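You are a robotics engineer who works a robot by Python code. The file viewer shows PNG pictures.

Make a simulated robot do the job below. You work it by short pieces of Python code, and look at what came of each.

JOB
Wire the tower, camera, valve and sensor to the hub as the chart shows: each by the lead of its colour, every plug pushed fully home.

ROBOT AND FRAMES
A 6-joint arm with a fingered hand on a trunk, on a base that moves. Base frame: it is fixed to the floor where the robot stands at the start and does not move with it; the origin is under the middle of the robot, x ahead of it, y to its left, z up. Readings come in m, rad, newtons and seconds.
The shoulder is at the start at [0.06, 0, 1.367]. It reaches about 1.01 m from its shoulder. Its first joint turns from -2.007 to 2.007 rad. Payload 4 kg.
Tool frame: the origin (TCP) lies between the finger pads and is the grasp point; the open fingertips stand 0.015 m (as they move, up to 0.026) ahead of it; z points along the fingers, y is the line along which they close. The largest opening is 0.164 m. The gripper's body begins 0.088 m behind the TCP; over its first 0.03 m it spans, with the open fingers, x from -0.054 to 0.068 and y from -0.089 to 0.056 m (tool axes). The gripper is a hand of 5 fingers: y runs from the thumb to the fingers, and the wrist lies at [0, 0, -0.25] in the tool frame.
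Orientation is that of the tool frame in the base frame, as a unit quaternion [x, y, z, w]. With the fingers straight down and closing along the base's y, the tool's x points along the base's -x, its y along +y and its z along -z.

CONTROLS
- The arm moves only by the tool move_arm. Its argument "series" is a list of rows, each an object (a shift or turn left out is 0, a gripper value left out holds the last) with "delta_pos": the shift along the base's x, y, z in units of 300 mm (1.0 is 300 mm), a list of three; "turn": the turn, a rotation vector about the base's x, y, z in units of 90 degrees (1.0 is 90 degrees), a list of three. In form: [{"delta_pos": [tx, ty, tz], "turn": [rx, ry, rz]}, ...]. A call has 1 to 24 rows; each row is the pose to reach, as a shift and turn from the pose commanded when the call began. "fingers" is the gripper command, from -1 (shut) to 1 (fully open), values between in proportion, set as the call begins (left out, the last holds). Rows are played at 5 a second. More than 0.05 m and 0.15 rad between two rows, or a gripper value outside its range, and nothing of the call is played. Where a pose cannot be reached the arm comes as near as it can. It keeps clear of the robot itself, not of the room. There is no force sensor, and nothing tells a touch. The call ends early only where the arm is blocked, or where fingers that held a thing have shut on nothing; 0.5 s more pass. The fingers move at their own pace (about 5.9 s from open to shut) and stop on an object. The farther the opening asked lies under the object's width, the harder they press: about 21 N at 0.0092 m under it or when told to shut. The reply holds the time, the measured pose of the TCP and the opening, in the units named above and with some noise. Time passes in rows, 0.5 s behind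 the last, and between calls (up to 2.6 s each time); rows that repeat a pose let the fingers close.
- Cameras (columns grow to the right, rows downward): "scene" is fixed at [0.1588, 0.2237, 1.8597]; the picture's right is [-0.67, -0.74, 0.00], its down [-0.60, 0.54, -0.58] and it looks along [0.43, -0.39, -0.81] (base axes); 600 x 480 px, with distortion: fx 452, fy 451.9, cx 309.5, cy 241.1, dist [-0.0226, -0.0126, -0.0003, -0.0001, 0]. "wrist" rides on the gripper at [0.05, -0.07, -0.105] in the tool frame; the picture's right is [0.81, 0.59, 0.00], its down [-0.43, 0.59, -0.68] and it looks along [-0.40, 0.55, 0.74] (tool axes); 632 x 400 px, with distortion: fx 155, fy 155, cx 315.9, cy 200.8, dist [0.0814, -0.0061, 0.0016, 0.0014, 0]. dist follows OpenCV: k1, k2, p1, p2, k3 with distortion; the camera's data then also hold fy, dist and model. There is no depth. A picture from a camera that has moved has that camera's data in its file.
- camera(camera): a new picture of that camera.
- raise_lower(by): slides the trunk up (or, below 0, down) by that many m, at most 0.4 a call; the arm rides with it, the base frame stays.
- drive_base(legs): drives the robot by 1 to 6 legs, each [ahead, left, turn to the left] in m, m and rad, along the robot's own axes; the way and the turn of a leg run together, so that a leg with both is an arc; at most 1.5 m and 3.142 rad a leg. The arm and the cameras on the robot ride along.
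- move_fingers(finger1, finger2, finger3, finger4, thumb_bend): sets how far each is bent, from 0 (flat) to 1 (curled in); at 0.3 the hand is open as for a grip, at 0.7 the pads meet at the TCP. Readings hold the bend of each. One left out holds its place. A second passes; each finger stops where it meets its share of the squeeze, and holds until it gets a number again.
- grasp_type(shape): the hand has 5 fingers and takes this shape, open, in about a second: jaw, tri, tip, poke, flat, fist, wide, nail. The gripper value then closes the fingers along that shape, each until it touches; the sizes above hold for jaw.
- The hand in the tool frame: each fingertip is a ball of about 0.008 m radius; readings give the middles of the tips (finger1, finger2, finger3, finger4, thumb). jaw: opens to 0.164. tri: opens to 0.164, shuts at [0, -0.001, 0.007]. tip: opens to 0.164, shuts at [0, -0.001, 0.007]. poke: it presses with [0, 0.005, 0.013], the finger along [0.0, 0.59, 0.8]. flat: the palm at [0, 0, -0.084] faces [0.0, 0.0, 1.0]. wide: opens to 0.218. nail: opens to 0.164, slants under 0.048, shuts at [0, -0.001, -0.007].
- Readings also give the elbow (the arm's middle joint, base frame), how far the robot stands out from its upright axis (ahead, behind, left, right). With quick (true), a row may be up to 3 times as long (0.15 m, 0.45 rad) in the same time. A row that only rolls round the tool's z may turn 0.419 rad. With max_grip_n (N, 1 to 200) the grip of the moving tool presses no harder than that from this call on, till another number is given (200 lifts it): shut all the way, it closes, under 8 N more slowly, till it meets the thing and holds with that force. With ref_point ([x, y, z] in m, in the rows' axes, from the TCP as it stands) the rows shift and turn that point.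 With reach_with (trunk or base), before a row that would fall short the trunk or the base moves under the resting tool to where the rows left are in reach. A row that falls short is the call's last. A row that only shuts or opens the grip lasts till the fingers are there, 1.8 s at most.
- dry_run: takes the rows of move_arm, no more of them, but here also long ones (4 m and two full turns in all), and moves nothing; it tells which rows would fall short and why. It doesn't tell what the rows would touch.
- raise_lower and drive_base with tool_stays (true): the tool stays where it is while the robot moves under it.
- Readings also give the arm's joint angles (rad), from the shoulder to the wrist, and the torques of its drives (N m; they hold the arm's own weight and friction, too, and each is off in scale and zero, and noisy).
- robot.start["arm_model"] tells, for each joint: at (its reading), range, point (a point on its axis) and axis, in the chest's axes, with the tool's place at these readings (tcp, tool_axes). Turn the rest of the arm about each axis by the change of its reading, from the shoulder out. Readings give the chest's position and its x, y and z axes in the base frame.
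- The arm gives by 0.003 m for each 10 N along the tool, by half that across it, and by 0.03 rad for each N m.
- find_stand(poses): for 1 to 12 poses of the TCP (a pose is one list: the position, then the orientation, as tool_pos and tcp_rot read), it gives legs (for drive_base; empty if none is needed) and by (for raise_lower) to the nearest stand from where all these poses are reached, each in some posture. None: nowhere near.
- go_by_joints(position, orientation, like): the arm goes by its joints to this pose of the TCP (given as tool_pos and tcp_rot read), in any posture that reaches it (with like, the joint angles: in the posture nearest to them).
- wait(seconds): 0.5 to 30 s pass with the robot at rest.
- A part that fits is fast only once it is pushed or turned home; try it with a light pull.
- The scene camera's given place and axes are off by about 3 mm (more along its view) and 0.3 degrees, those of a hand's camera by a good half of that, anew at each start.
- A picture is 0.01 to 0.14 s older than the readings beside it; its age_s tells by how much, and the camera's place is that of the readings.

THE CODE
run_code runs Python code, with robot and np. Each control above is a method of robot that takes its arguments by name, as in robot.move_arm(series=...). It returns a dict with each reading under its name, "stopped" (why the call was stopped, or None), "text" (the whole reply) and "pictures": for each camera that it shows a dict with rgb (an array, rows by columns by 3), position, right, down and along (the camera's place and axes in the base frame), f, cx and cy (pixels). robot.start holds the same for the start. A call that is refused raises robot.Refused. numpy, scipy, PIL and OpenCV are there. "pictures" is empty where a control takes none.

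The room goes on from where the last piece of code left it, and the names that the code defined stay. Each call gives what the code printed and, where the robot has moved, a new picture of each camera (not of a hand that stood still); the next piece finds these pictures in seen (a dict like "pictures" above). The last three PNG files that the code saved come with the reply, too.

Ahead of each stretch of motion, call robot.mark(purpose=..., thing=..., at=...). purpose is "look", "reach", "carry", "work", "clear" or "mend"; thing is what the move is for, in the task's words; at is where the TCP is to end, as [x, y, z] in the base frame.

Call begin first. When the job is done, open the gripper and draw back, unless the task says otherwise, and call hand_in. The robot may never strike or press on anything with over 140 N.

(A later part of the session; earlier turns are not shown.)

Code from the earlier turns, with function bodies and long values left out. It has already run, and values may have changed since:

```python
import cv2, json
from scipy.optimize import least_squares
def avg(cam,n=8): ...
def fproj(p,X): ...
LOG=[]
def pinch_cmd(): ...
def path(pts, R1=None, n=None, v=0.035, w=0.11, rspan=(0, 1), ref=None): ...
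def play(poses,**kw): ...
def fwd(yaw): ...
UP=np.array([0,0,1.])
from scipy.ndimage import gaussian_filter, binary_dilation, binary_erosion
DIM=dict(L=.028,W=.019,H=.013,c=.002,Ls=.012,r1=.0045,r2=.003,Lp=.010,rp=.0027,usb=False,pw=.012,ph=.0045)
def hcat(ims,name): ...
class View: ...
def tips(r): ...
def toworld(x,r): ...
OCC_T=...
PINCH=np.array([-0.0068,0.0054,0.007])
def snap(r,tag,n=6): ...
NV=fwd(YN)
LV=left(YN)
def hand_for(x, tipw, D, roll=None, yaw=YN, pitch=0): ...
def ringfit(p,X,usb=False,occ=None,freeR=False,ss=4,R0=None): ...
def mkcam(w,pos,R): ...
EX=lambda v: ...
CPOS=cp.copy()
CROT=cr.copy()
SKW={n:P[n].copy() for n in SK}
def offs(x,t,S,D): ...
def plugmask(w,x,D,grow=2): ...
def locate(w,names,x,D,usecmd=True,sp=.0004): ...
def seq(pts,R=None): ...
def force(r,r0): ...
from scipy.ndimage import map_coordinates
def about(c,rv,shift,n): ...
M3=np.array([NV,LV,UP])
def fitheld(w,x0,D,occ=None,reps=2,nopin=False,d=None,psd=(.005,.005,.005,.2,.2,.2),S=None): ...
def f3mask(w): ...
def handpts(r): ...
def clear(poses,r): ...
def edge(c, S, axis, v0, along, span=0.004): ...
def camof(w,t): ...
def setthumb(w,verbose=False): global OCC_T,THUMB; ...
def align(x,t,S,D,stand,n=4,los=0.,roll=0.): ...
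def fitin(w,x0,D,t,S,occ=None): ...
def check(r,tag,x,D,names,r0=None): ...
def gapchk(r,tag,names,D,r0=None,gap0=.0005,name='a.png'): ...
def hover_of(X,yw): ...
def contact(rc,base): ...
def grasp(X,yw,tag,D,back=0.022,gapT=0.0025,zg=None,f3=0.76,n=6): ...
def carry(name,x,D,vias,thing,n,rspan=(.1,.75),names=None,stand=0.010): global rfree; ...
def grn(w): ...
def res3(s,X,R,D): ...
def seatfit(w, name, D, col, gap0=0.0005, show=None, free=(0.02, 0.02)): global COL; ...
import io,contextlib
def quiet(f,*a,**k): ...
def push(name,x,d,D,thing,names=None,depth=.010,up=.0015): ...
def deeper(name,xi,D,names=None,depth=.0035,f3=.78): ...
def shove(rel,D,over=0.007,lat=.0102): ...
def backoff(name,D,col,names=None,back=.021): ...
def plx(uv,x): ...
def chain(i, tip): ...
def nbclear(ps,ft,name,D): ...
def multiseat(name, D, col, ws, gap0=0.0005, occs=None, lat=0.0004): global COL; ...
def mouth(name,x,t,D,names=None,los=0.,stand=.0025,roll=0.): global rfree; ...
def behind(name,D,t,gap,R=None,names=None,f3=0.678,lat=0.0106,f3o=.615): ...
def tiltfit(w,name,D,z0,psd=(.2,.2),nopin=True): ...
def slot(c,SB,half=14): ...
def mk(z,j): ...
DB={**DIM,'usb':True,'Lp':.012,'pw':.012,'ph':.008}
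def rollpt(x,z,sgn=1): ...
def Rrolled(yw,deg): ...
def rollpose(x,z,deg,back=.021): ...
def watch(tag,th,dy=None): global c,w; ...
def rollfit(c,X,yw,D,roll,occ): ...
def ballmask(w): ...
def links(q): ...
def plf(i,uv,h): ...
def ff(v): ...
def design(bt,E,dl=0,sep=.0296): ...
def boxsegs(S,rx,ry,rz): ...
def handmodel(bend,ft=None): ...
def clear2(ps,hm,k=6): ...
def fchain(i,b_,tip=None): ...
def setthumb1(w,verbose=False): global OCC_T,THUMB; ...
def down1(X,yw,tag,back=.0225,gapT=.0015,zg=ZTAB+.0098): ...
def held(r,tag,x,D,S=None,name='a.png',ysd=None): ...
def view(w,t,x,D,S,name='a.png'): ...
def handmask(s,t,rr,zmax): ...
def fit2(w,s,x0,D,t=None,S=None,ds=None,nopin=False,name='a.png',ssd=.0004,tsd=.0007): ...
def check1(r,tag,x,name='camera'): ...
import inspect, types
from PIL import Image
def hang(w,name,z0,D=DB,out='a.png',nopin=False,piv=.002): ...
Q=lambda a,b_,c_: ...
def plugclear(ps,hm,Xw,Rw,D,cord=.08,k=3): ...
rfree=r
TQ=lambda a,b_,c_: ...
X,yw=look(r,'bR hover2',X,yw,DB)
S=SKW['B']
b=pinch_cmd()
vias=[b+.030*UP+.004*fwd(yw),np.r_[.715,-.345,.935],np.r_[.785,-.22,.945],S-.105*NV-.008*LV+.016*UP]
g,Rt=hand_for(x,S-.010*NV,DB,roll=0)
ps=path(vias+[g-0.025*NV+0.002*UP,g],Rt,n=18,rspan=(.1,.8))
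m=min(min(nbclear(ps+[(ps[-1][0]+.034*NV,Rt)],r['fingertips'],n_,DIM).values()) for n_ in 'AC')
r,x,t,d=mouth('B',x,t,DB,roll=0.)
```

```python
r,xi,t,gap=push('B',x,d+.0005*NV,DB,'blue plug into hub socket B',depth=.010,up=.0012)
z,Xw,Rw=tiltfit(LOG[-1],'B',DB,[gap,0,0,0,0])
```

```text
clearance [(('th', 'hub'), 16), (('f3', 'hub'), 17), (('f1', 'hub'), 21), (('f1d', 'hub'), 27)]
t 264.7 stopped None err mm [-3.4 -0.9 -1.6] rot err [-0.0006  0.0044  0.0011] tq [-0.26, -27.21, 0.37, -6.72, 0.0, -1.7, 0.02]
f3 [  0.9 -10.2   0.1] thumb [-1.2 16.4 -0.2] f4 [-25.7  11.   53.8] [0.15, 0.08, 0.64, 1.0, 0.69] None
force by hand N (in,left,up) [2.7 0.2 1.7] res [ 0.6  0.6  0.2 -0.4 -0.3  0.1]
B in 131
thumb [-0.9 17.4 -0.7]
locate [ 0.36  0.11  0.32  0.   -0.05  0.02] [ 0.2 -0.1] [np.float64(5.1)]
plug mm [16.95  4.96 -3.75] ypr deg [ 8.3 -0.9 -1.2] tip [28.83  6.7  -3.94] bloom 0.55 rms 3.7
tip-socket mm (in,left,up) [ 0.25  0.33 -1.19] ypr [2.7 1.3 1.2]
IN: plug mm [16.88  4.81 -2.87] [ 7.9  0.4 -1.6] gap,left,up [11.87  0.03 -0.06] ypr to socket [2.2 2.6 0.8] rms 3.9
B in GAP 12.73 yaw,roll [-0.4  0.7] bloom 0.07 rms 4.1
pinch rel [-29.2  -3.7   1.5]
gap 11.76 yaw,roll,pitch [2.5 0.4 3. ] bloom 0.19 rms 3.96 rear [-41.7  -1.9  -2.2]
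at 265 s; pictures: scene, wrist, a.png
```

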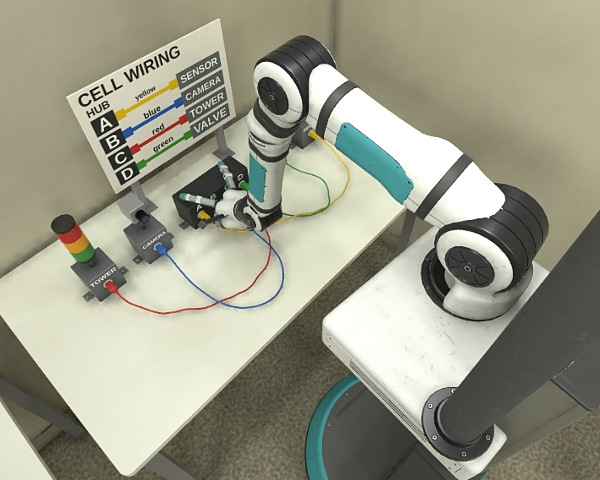

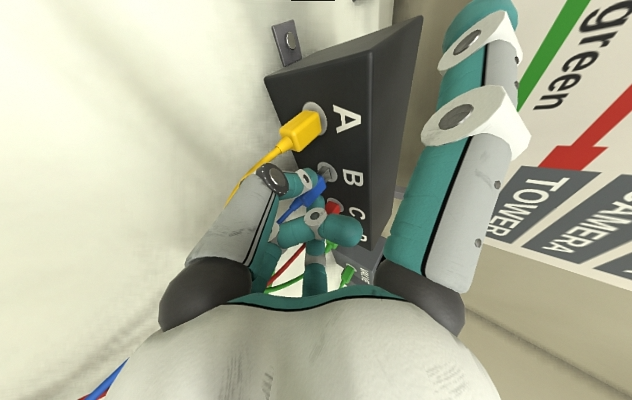

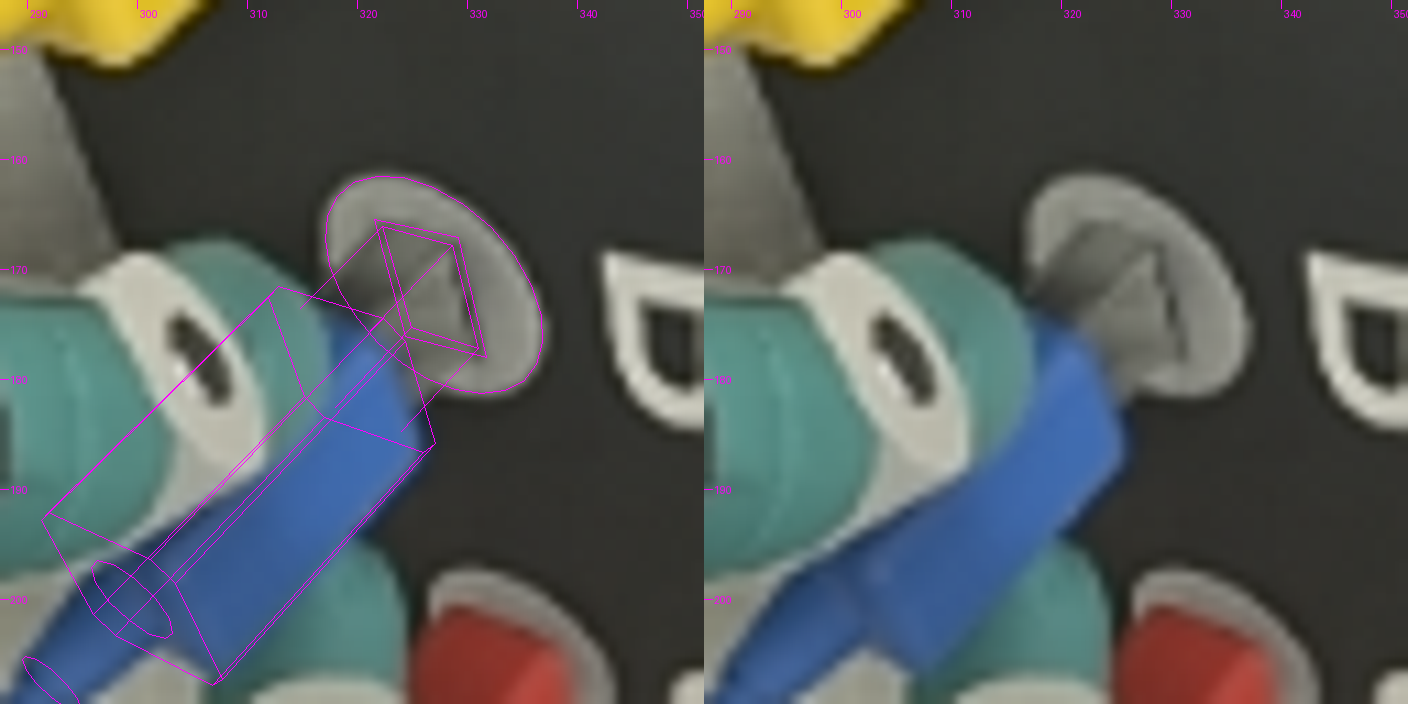

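```python
def rect(w,t,S,half=.015,sc=22,lo=None,hi=None):
    c=camof(w,t);n=int(2*half*1000*sc);a=np.linspace(half,-half,n);Lm,Um=np.meshgrid(a,a)
    P=S+Lm[...,None]*LV+Um[...,None]*UP;uv=fproj(c,P.reshape(-1,3)).reshape(n,n,2).astype(np.float32)
    im=cv2.remap(w['rgb'].astype(np.float32),uv[...,0],uv[...,1],cv2.INTER_CUBIC);lo=np.percentile(im,2) if lo is None else lo;hi=np.percentile(im.mean(-1),99) if hi is None else hi
    im=Image.fromarray(np.clip((im-lo)/(hi-lo)*255,0,255).astype('uint8'));from PIL import ImageDraw;dr=ImageDraw.Draw(im);m=n/2
    for sx in(-1,1):
        for sy in(-1,1): dr.line([(m+sx*5.7*sc,m+sy*4.7*sc),(m+sx*6.7*sc,m+sy*4.7*sc),(m+sx*6.7*sc,m+sy*3.7*sc)],fill=(255,0,255))
    for k in range(-14,15): dr.line([(m+k*sc,0),(m+k*sc,12 if k%5 else 24)],fill=(255,255,0));dr.line([(0,m+k*sc),(12 if k%5 else 24,m+k*sc)],fill=(255,255,0))
    return im
w=LOG[-1];w2=avg('wrist',24);w2.pop('all');w['rgb']=w2['rgb']
hcat([rect(w,t,S,sc=18),rect(LOG[121],LOG[121]['t'],SKW['camera'],sc=18),rect(LOG[130],LOG[130]['t'],S,sc=18)],'a.png')
```

```text
at 265 s; pictures: a.png
```

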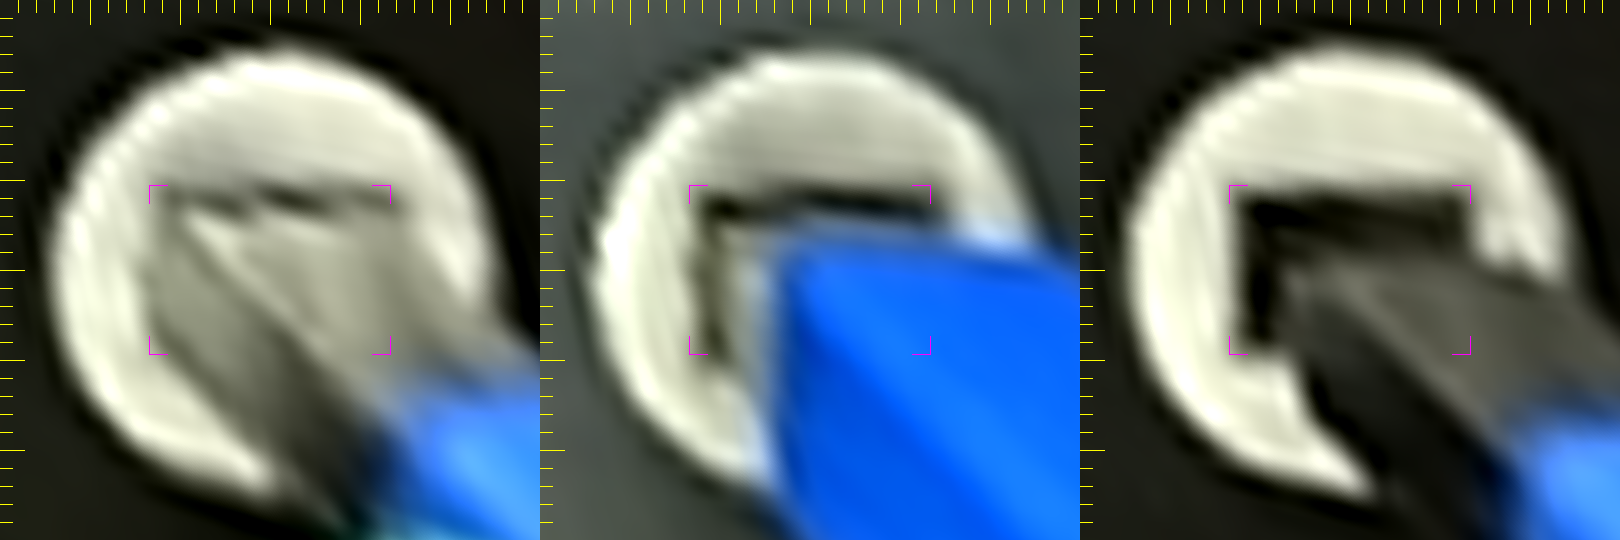

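```python
b=pinch_cmd();ps=seq([b-.0010*NV-.0003*LV,b-.0012*NV-.0016*LV])
robot.mark(purpose='mend',thing='blue plug off the rim of hub socket B',at=ps[-1][0].tolist())
r=play(ps);xi,t,gap=check(r,'B slide',xi,DB,['B'],rfree);z,Xw,Rw=tiltfit(LOG[-1],'B',DB,[gap,0,0,0,0])
print('pinch rel',(M3@(t[0]+t[1]@PINCH-S)*1000).round(1),'cmd',(M3@(pinch_cmd()-S)*1000).round(1))
w=LOG[-1];w['rgb']=avg('wrist',16)['rgb'];hcat([rect(LOG[-2],LOG[-2]['t'],S,sc=18),rect(w,t,S,sc=18)],'b.png')
```

```text
t 265.5 stopped None err mm [-0.6 -0.5 -0.4] rot err [-0.0012  0.0012 -0.001 ] tq [0.49, -25.55, 0.03, -6.39, -0.02, -1.48, 0.13]
f3 [  1.5 -11.3   0.2] thumb [-1.2 16.4 -0.2] f4 [-25.7  11.   53.8] [0.15, 0.08, 0.64, 1.0, 0.69] None
force by hand N (in,left,up) [ 3.5 -0.1 -0.3] res [-0.9 -0.6 -0.3  0.5  0.3 -1.6]
B slide 132
thumb [-0.9 17.4 -0.7]
locate [ 0.07 -0.11  0.18 -0.   -0.03 -0.01] [0.1 0. ] [np.float64(5.8)]
plug mm [17.11  5.39 -3.93] ypr deg [ 9.7 -1.7 -0.8] tip [28.94  7.41 -4.29] bloom 0.46 rms 3.9
tip-socket mm (in,left,up) [ 0.73  0.3  -0.81] ypr [4.1 0.7 1.5]
IN: plug mm [17.06  5.27 -3.37] [ 9.5 -0.8 -2.3] gap,left,up [11.35  0.06 -0.08] ypr to socket [ 3.9  1.6 -0. ] rms 4.0
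gap 11.57 yaw,roll,pitch [ 3.2 -0.5  1.2] bloom 0.15 rms 4.15 rear [-41.5  -2.3  -0.9]
pinch rel [-28.9  -4.4   2.1] cmd [-27.   -4.2   2.7]
at 265 s; pictures: scene, wrist, a.png, b.png
```

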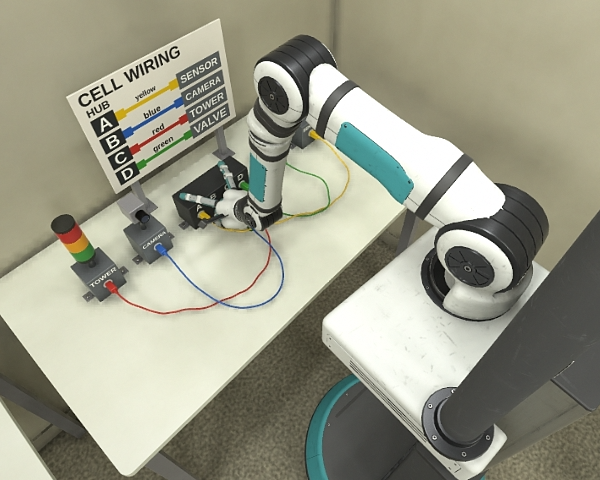

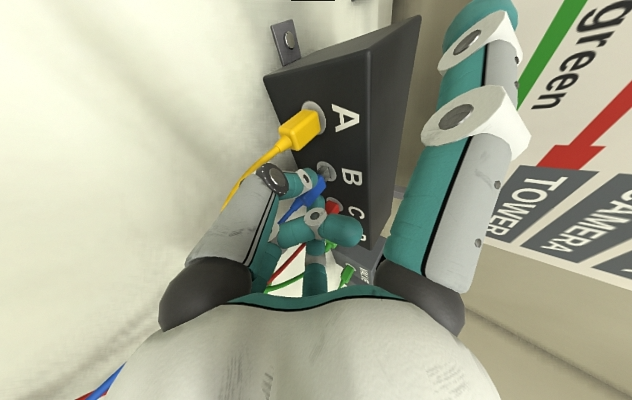

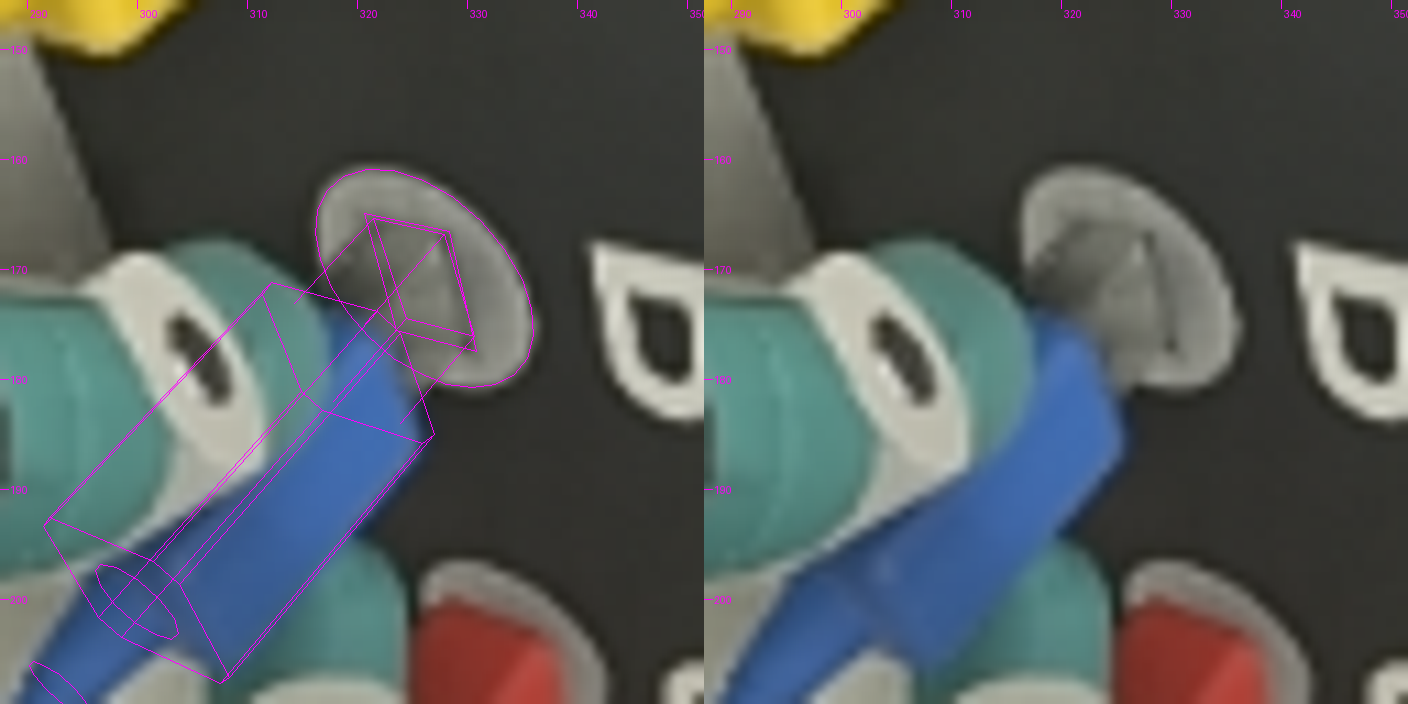

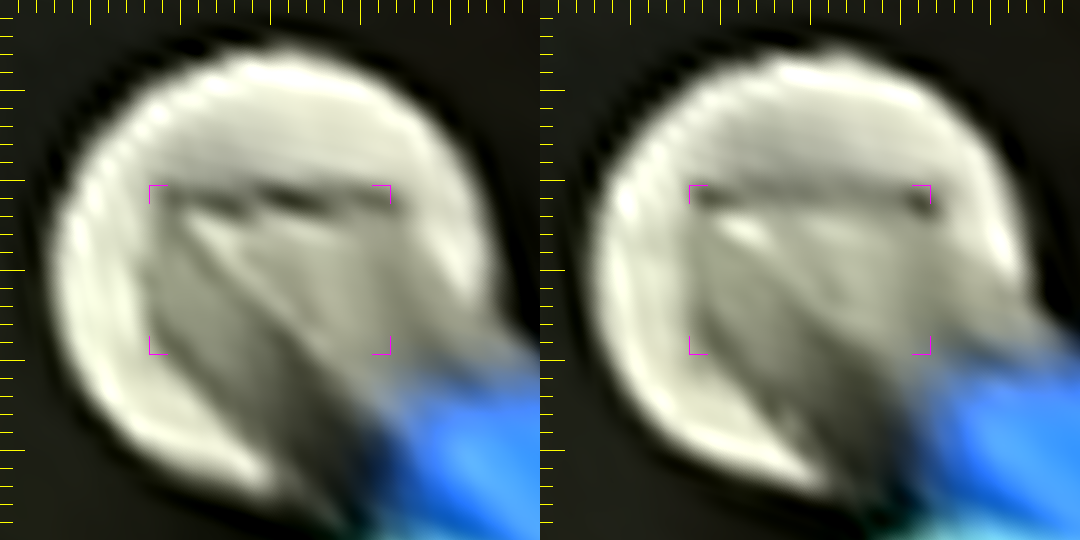

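```python
wc,tc,xc=LOG[-1],t,xi.copy();Xw,Rw=toworld(xi,t);tip=Xw+Rw[:,0]*DB['Lp']
ps=about(tip+(pinch_cmd()-t[0]-t[1]@PINCH),[0,0,np.radians(-3)],-.0036*NV-.0009*LV-.0008*UP,3)
ps=[(p_-k*.0036*NV,R_) for (p_,R_),k in zip(ps,(.45,.3,0))]
for n_ in 'AC': nbclear([(ps[-1][0]+.011*NV,ps[-1][1])],r['fingertips'],n_,DIM)
r=play(ps);tips(r);force(r,rfree);rfree=r
x=held(r,'B mouth2',xi,DB,S,ysd=.05);t=locate(LOG[-1],['B'],x,DB);LOG[-1]['t']=t;d=offs(x,t,S,DB);view(LOG[-1],t,x,DB,S)
print('pinch rel',(M3@(t[0]+t[1]@PINCH-S)*1000).round(1),'cmd',(M3@(pinch_cmd()-S)*1000).round(1))
w=LOG[-1];w['rgb']=avg('wrist',16)['rgb'];hcat([rect(wc,tc,S,sc=18),rect(w,t,S,sc=18)],'b.png')
```

```text
to A {('f3', 'body'): np.float64(49.1), ('f3', 'cord'): np.float64(54.8), ('th', 'body'): np.float64(8.7), ('th', 'cord'): np.float64(7.8)}
to C {('f3', 'body'): np.float64(14.0), ('f3', 'cord'): np.float64(16.9), ('th', 'body'): np.float64(46.8), ('th', 'cord'): np.float64(52.8)}
t 266.6 stopped None err mm [-1.7 -0.8 -0.5] rot err [ 0.0033 -0.0009 -0.0032] tq [0.67, -24.92, 0.21, -4.13, 0.04, -0.99, -0.05]
f3 [  2.2 -11.2   0.9] thumb [-1.2 16.4 -0.2] f4 [-25.7  11.   53.8] [0.15, 0.08, 0.64, 1.0, 0.69] None
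force by hand N (in,left,up) [-1.4  0.   1.4] res [-1.5  0.3 -0.4  1.  -0.1  1.6]
B mouth2 133
thumb [-1.  17.5 -0.8]
plug mm [17.61  7.24 -1.64] ypr deg [14.9  5.5  3.9] tip [29.15 10.31 -0.49] bloom 0.36 rms 5.5
locate [-0.05 -0.66  0.57 -0.06 -0.17 -0.21] [0.4 0.5] [np.float64(6.6)]
tip-socket mm (in,left,up) [-1.99  1.49  3.04] ypr [5.9 8.2 6.1]
pinch rel [-32.4  -4.3   2. ] cmd [-30.8  -3.6   1.9]
at 267 s; pictures: scene, wrist, a.png, b.png
```

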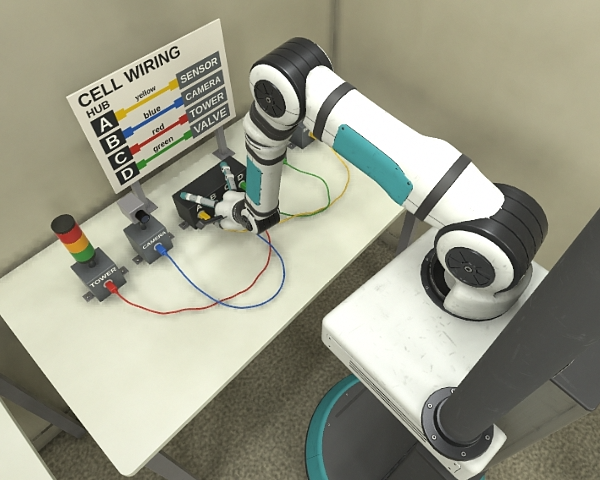

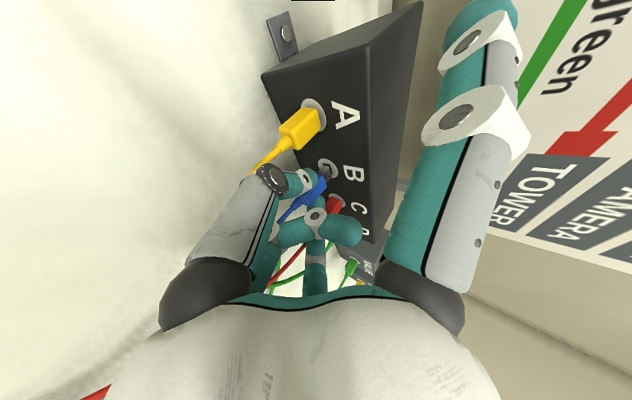

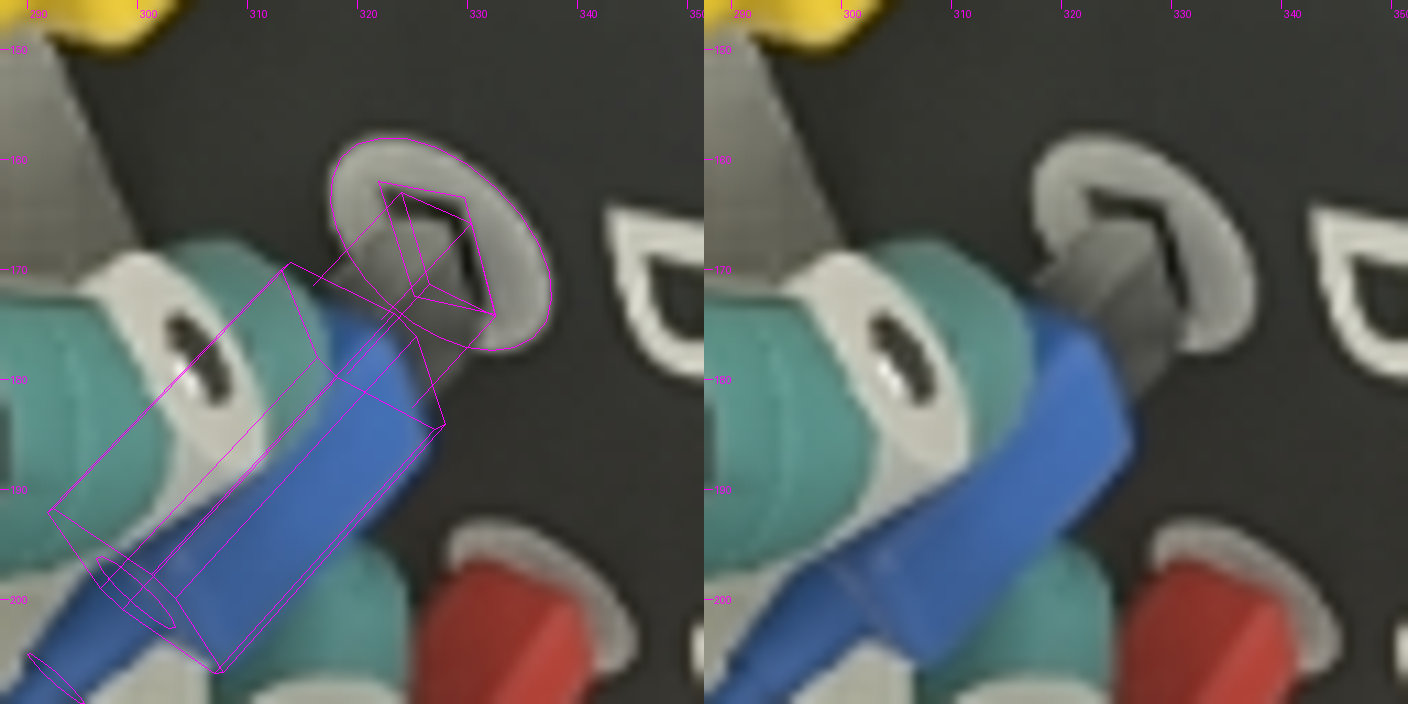

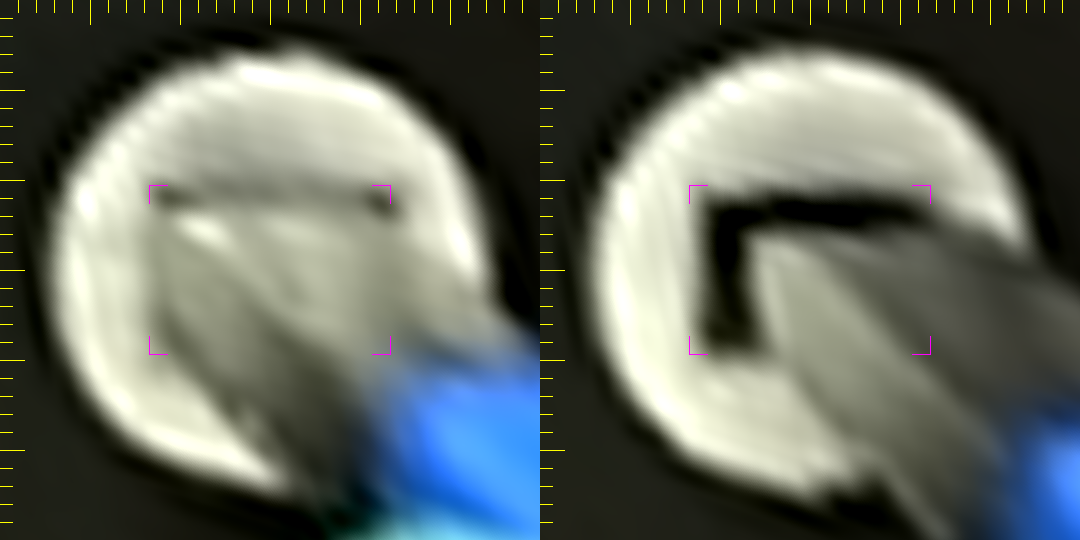

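```python
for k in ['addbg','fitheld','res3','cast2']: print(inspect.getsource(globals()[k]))
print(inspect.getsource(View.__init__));print(View.res.__name__);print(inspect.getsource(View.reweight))
print((M3@(camof(w,t)['position']-S)*1000).round(1))
```

```text
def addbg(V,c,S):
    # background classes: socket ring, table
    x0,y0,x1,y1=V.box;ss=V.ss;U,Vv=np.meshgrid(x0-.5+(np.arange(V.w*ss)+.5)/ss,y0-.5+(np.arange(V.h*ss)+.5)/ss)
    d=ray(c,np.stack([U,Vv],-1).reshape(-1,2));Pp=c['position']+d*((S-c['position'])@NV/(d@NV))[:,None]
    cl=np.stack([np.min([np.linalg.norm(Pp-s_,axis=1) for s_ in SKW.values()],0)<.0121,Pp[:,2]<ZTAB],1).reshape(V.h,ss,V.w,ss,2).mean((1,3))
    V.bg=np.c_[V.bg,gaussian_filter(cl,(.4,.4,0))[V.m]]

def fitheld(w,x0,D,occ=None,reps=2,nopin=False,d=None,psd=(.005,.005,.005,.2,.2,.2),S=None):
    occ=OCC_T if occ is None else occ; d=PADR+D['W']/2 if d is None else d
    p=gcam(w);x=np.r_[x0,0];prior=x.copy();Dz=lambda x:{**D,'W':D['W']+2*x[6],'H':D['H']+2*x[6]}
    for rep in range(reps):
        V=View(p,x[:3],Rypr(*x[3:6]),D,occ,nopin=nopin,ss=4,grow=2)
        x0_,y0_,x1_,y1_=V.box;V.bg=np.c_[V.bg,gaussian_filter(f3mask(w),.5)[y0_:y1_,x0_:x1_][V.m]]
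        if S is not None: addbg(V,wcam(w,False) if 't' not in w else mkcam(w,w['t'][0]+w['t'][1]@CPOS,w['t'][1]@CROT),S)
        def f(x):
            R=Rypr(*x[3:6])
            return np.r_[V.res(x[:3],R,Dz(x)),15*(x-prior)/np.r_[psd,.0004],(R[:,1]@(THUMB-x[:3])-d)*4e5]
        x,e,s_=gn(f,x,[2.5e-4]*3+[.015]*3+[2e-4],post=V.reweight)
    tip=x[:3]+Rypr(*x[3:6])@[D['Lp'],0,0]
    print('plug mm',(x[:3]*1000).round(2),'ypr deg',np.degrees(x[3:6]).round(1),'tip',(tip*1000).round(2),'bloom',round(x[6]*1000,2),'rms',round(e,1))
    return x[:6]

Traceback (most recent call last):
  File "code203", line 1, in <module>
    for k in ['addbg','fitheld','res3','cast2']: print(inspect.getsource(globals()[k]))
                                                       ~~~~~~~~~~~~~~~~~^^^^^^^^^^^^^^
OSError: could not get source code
at 267 s; pictures: none, as the robot has not moved
```

```python
cp=M3@(camof(w,t)['position']-S);print((cp*1000).round(1),cp[1:]/-cp[0])
for i in (129,130,131,132,133):
    l=LOG[i];quiet_=io.StringIO()
    with contextlib.redirect_stdout(quiet_):
        setthumb(l);x0_=(xc if i>130 else LOG[130]['x']).copy();xx=fitheld(l,x0_,DB,nopin=True,S=S,reps=3,psd=(.005,.005,.005,.02,.2,.2))
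    l['xn']=xx;print(i,(xx[:3]*1000).round(2),np.degrees(xx[3:]).round(1),end=' ');offs(xx,l['t'],S,DB)
def prof(w,t,S,axis,rng,half=.010,st=.0002):
    c=camof(w,t);a=np.arange(half,-half,-st);o=np.linspace(*rng,15);A_,O_=np.meshgrid(a,o)
    P=S+(A_[...,None]*LV+O_[...,None]*UP if axis==0 else A_[...,None]*UP+O_[...,None]*LV);uv=fproj(c,P.reshape(-1,3)).reshape(*A_.shape,2).astype(np.float32)
    return a*1000,cv2.remap(w['rgb'].astype(np.float32).mean(-1),uv[...,0],uv[...,1],cv2.INTER_CUBIC).mean(0)
from PIL import ImageDraw
im=Image.new('RGB',(1400,500),'white');dr=ImageDraw.Draw(im)
for ax,(rng,x0_) in enumerate((((-.0035,.0),0),((-.004,.001),700))):
    for k in range(-4,11): dr.line([(x0_+(10-k)*48,0),(x0_+(10-k)*48,500)],fill=(220,220,220));dr.text((x0_+(10-k)*48+2,485),str(k),fill='black')
    for i,col in ((129,'black'),(130,'green'),(131,'orange'),(132,'red'),(133,'blue')):
        a,v=prof(LOG[i],LOG[i]['t'],S,ax,rng);m=a>-4.3;dr.line(list(zip(x0_+(10-a[m])*48,480-v[m]*2.3)),fill=col,width=2)
im.save('a.png')
```

```text
[-94.5  94.2  89.9] [0.9966 0.9513]
129 [24.29  5.3  -2.76] [ 5.5 -2.5 -1.6] tip-socket mm (in,left,up) [-8.96 -0.76 -1.05] ypr [-0.  -0.7  2.1]
130 [24.24  5.43 -2.53] [ 5.8 -2.5 -1.6] tip-socket mm (in,left,up) [-4.08  0.16  0.03] ypr [ 0.3 -0.2  0.9]
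131 [16.83  5.38 -3.18] [ 9.8  0.8 -1. ] tip-socket mm (in,left,up) [ 0.12  1.03 -0.22] ypr [4.2 3.  1.3]
132 [17.02  5.25 -4.28] [ 9.6 -2.3 -2.6] tip-socket mm (in,left,up) [ 0.64  0.17 -1.29] ypr [ 4.   0.1 -0.3]
133 [17.63  5.66 -2.6 ] [9.6 1.5 1. ] tip-socket mm (in,left,up) [-2.   -1.09  1.13] ypr [0.8 4.  3.5]
at 267 s; pictures: a.png
```

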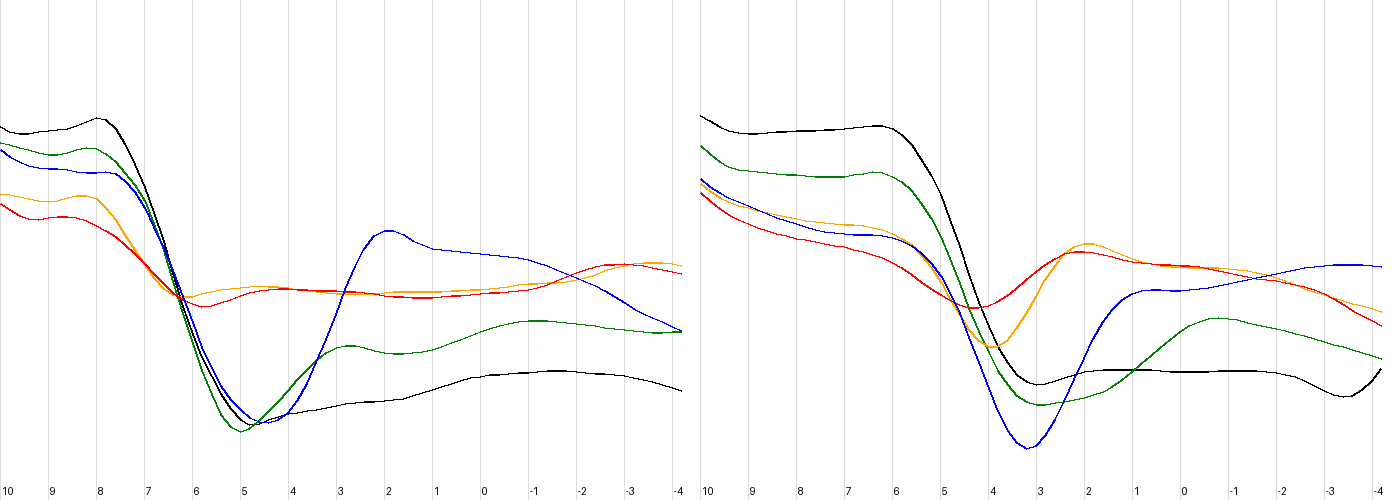

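```python
def campos(l): return M3@(camof(l,l['t'])['position']-S)*1000
for i in (129,130,131,132,133):
    l=LOG[i];pr=M3@(l['t'][0]+l['t'][1]@PINCH-S)*1000;pc=M3@(l['cmd'][0]+l['cmd'][1]@PINCH-S)*1000
    print(i,campos(l).round(1),'pinch',pr.round(1),'-cmd',(pr-pc).round(1),'R',round(ringfit(camof(l,l['t']),S,True,OCC_T|plugmask(l,l['xn'],DB),True)[3]*1000,3))
rho=[np.linalg.norm(np.array([0,7.1,u_])-campos(LOG[i])) for i,u_ in((131,3.6),(132,4.0))];print(rho)
def corner(l,A,rho): c_=campos(l);d_=np.r_[0,A]-c_;return c_+rho*d_/np.linalg.norm(d_)
print(corner(LOG[133],[3.3,2.3],np.mean(rho)).round(2))
```

```text
Traceback (most recent call last):
  File "code205", line 4, in <module>
    print(i,campos(l).round(1),'pinch',pr.round(1),'-cmd',(pr-pc).round(1),'R',round(ringfit(camof(l,l['t']),S,True,OCC_T|plugmask(l,l['xn'],DB),True)[3]*1000,3))
                                                                                     ~~~~~~~^^^^^^^^^^^^^^^^^^^^^^^^^^^^^^^^^^^^^^^^^^^^^^^^^^^^^^^^^^
AttributeError: 'tuple' object has no attribute 'uniform'
at 267 s; pictures: none, as the robot has not moved
```

```python
rng=np.random.default_rng(0)
for i in (129,130,131,132,133):
    l=LOG[i];pr=M3@(l['t'][0]+l['t'][1]@PINCH-S)*1000;pc=M3@(l['cmd'][0]+l['cmd'][1]@PINCH-S)*1000
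    print(i,campos(l).round(1),'pinch',pr.round(1),'-cmd',(pr-pc).round(1),'R',round(ringfit(camof(l,l['t']),S,True,OCC_T|plugmask(l,l['xn'],DB),True)[3]*1000,3))
rho=[np.linalg.norm(np.array([0,7.1,u_])-campos(LOG[i])) for i,u_ in((131,3.6),(132,4.0))];print(rho)
def corner(l,A,rho): c_=campos(l);d_=np.r_[0,A]-c_;return c_+rho*d_/np.linalg.norm(d_)
print(corner(LOG[133],[3.3,2.3],np.mean(rho)).round(2))
# camera shift between pictures from the hub's face (letters, rings, edges) by direct alignment
def relcam(la,lb):
    ca=camof(la,la['t']);Lm,Um=np.meshgrid(np.arange(-.06,.099,.0008),np.arange(.013,.041,.0008));P=S+Lm.reshape(-1,1)*LV+Um.reshape(-1,1)*UP
    ua=fproj(ca,P);ok=~((ua[:,1]>207)&(ua[:,0]<368))&(ua[:,0]<380);P=P[ok];ua=ua[ok]
    ga=gaussian_filter(la['rgb'].mean(-1),.7);gb=gaussian_filter(lb['rgb'].mean(-1),.7);va=map_coordinates(ga,ua.T[::-1],order=3)
    def f(d_):
        R_=EX(d_[3:6]*1e-3)@lb['t'][1];cb=mkcam(lb,lb['t'][0]+d_[:3]*1e-3+R_@CPOS,R_@CROT);vb=map_coordinates(gb,fproj(cb,P).T[::-1],order=3)
        return np.r_[(vb*(1+d_[6]*.01)+d_[7]-va)/8,d_[:3]/.8,d_[3:6]/2]
    s_=least_squares(f,np.zeros(8),diff_step=None,x_scale=1.,loss='soft_l1');R_=EX(s_.x[3:6]*1e-3)@lb['t'][1];print('rel',s_.x.round(2),np.std(s_.fun).round(2));return lb['t'][0]+s_.x[:3]*1e-3,R_
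for i in (130,131,133):
    tt=relcam(LOG[132],LOG[i]);l2={**LOG[i],'t':tt};print(i,campos(l2).round(2),np.linalg.norm(campos(l2)).round(2),np.linalg.norm(campos(LOG[i])).round(2))
```

```text
129 [-112.3   89.5   91.1] pinch [-45.7  -3.8   0.9] -cmd [-0.  -0.4 -0.3] R 12.042
130 [-108.1   92.1   89.2] pinch [-40.8  -3.    1.5] -cmd [-1.1 -0.4 -0.2] R 12.064
131 [-96.2  91.5  89.5] pinch [-29.2  -3.7   1.5] -cmd [-3.4 -1.  -1.1] R 12.045
132 [-96.1  90.8  89.8] pinch [-28.9  -4.4   2.1] -cmd [-1.9 -0.1 -0.5] R 11.977
133 [-94.5  94.2  89.9] pinch [-32.4  -4.3   2. ] -cmd [-1.5 -0.7  0.1] R 12.053
[np.float64(154.09417189529253), np.float64(153.6786680067256)]
[-2.25  5.46  4.38]
rel [ 0.34 -0.19 -0.45 -1.45 -1.28 -3.84 -5.59 -0.46] 1.22
130 [-107.55   92.24   88.56] 167.09 167.72
rel [ 0.75 -0.28 -0.69 -2.29 -6.82 -4.91 -1.97 -0.16] 0.36
131 [-95.54  91.69  88.12] 159.06 160.08
rel [ 0.23 -0.13 -0.27 -0.69 -0.31 -0.72 -1.01 -0.83] 2.5
133 [-94.22  94.1   89.52] 160.46 160.84
at 267 s; pictures: none, as the robot has not moved
```

```python
def edges(ids,cols=('black','green','orange','red','blue')):
    im=Image.new('RGB',(1400,500),'white');dr=ImageDraw.Draw(im)
    for ax,(rg,x0_) in enumerate((((-.0035,.0),0),((-.004,.001),700))):
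        for k in range(-4,11): dr.line([(x0_+(10-k)*48,0),(x0_+(10-k)*48,500)],fill=(220,220,220));dr.text((x0_+(10-k)*48+2,485),str(k),fill='black')
        for i,col in zip(ids,cols):
            a,v=prof(LOG[i],LOG[i]['t'],S,ax,rg);m=a>-4.3;dr.line(list(zip(x0_+(10-a[m])*48,480-v[m]*2.3)),fill=col,width=2)
    im.save('c.png')
def near(r,tag,x0):
    tips(r);force(r,rfree);w=snap(r,tag,16);setthumb(w);t=locate(w,['B'],x0,DB,False,.0006);w['t']=t
    x=fitheld(w,x0,DB,nopin=True,S=S,reps=3,psd=(.005,.005,.005,.01,.02,.02));w['xn']=x;offs(x,t,S,DB);view(w,t,x,DB,S)
    print('pinch rel',(M3@(t[0]+t[1]@PINCH-S)*1000).round(1),'cmd',(M3@(pinch_cmd()-S)*1000).round(1),'cam',campos(w).round(1))
    hcat([rect(l,l['t'],S,sc=18) for l in LOG[-2:]],'b.png');edges([129,131,-2,-1],('black','orange','green','blue'));return x,t
b=pinch_cmd();ps=seq([b+.0013*NV+.0003*LV]);robot.mark(purpose='work',thing='blue plug into hub socket B',at=(ps[-1][0]+.009*NV).tolist())
r=play(ps);x,t=near(r,'B mouth3',np.r_[.0176,.0055,-.003,np.radians([9.6,0,-1])])
```

```text
t 267.1 stopped None err mm [-0.6  0.2 -0.5] rot err [-0.002   0.0054  0.0003] tq [-0.6, -25.01, 0.22, -4.2, 0.12, -1.02, -0.01]
f3 [  2.2 -11.2   0.9] thumb [-1.2 16.4 -0.2] f4 [-25.7  11.   53.8] [0.15, 0.08, 0.64, 1.0, 0.69] None
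force by hand N (in,left,up) [-0.9  0.3  0.9] res [ 2.7 -0.2  0.8 -1.7 -0.1 -0.7]
B mouth3 134
thumb [-1.  17.5 -0.8]
locate [ 0.16 -0.24  0.41 -0.01 -0.06 -0.03] [0.2 0.1] [np.float64(8.3)]
plug mm [17.71  5.57 -2.91] ypr deg [ 9.5  1.  -1. ] tip [29.54  7.55 -2.69] bloom 0.44 rms 4.0
tip-socket mm (in,left,up) [-1.02 -0.39 -0.12] ypr [0.8 3.2 1.4]
pinch rel [-31.4  -3.5   1.3] cmd [-29.5  -3.3   1.9] cam [-93.3  94.9  89.3]
at 267 s; pictures: scene, wrist, a.png, b.png, c.png
```

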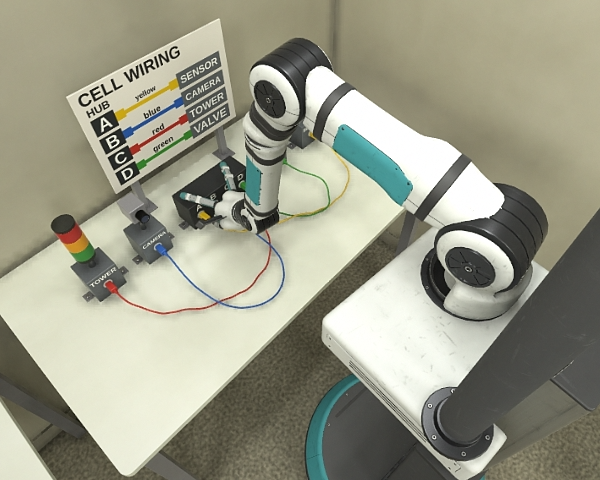

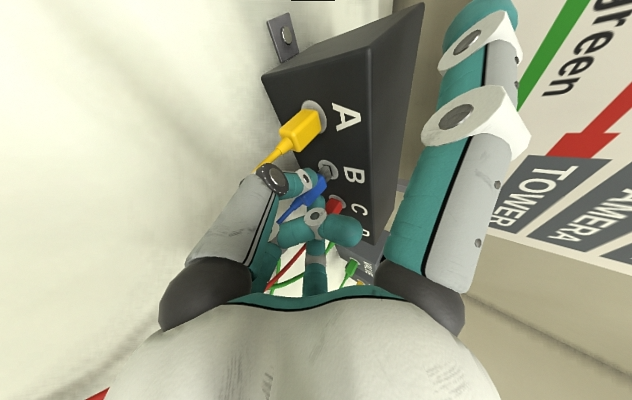

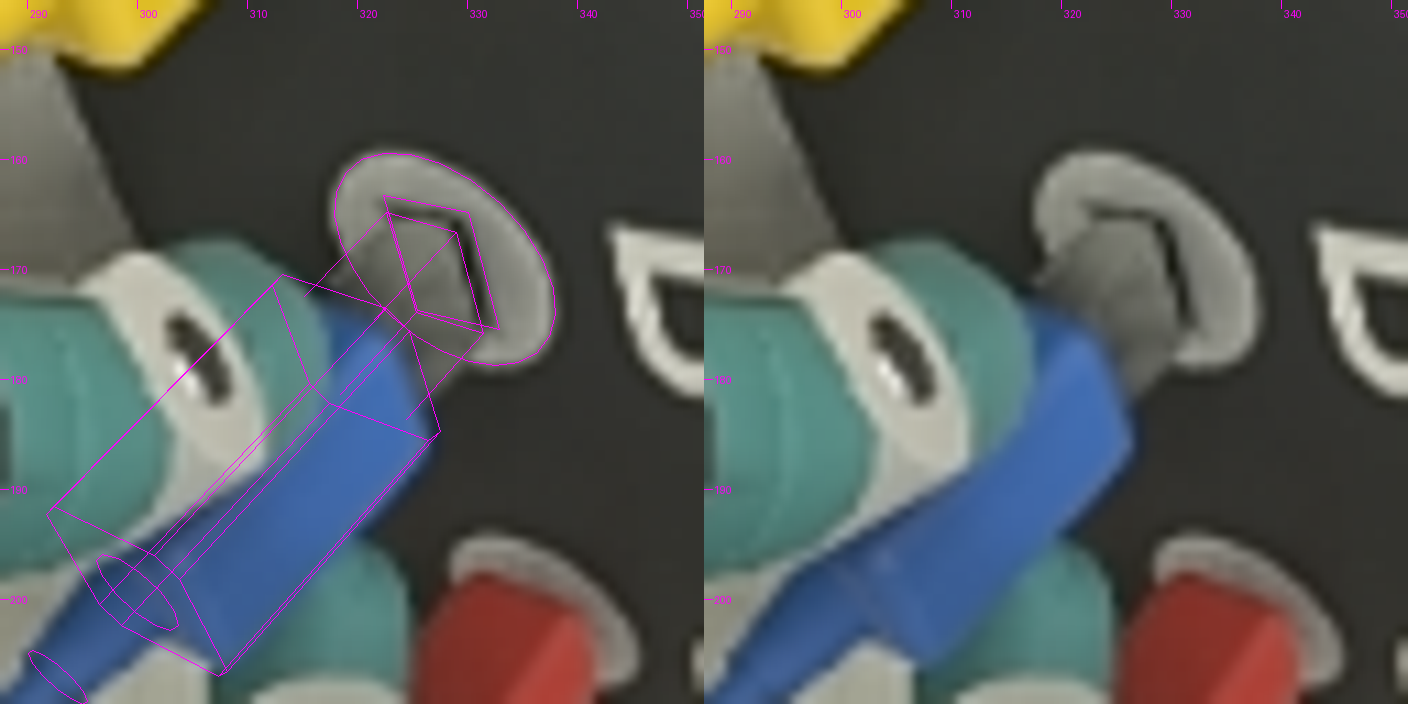

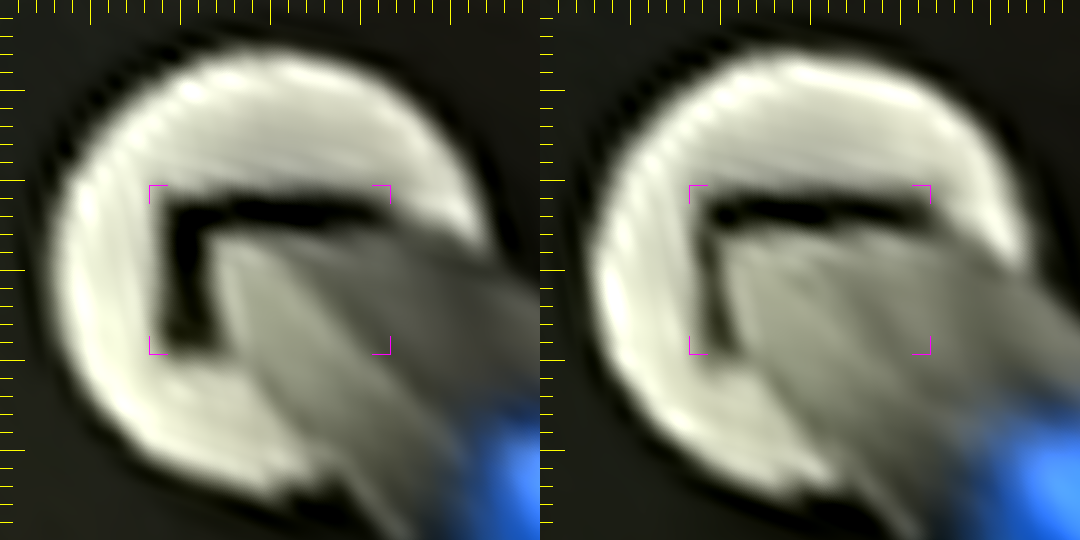

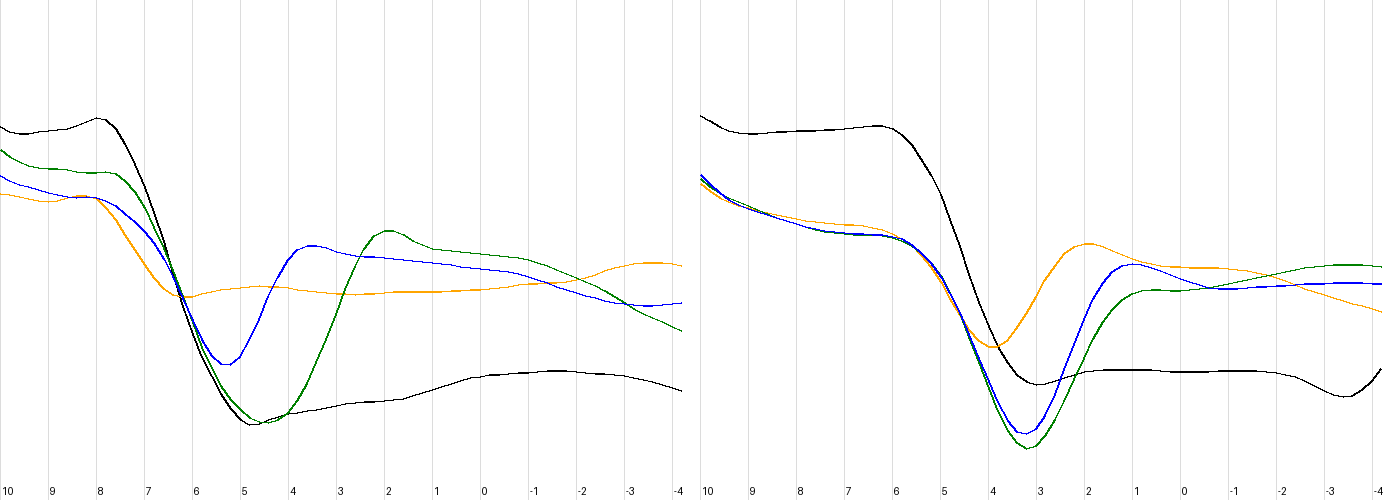

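```python
b=pinch_cmd();ps=seq([b+.0006*NV-.0001*LV+.0004*UP,b+.0018*NV-.0001*LV+.0004*UP,b+.0034*NV-.0001*LV+.0004*UP])
r=play(ps);x,t=near(r,'B enter',x)
```

```text
t 268.0 stopped None err mm [-0.8 -0.2 -1.2] rot err [-0.      0.0032  0.0017] tq [-0.25, -24.62, 0.36, -5.09, 0.11, -1.2, -0.03]
f3 [  2.2 -11.2   0.9] thumb [-1.2 16.4 -0.2] f4 [-25.7  11.   53.8] [0.15, 0.08, 0.64, 1.0, 0.69] None
force by hand N (in,left,up) [ 1.6 -0.2 -0.4] res [ 2.6 -1.3  0.6 -1.5  0.4 -0.4]
B enter 135
thumb [-0.9 17.5 -0.9]
locate [ 0.1  -0.78  0.85 -0.03 -0.11 -0.1 ] [0.3 0.2] [np.float64(5.9)]
plug mm [17.4   5.61 -3.68] ypr deg [ 9.9 -1.2 -1.1] tip [29.22  7.67 -3.93] bloom 0.43 rms 4.1
tip-socket mm (in,left,up) [ 1.86 -0.51 -0.88] ypr [1.3 1.1 1.2]
pinch rel [-28.3  -3.9   1.7] cmd [-26.1  -3.4   2.3] cam [-90.4  94.5  89.7]
at 268 s; pictures: scene, wrist, a.png, b.png, c.png
```

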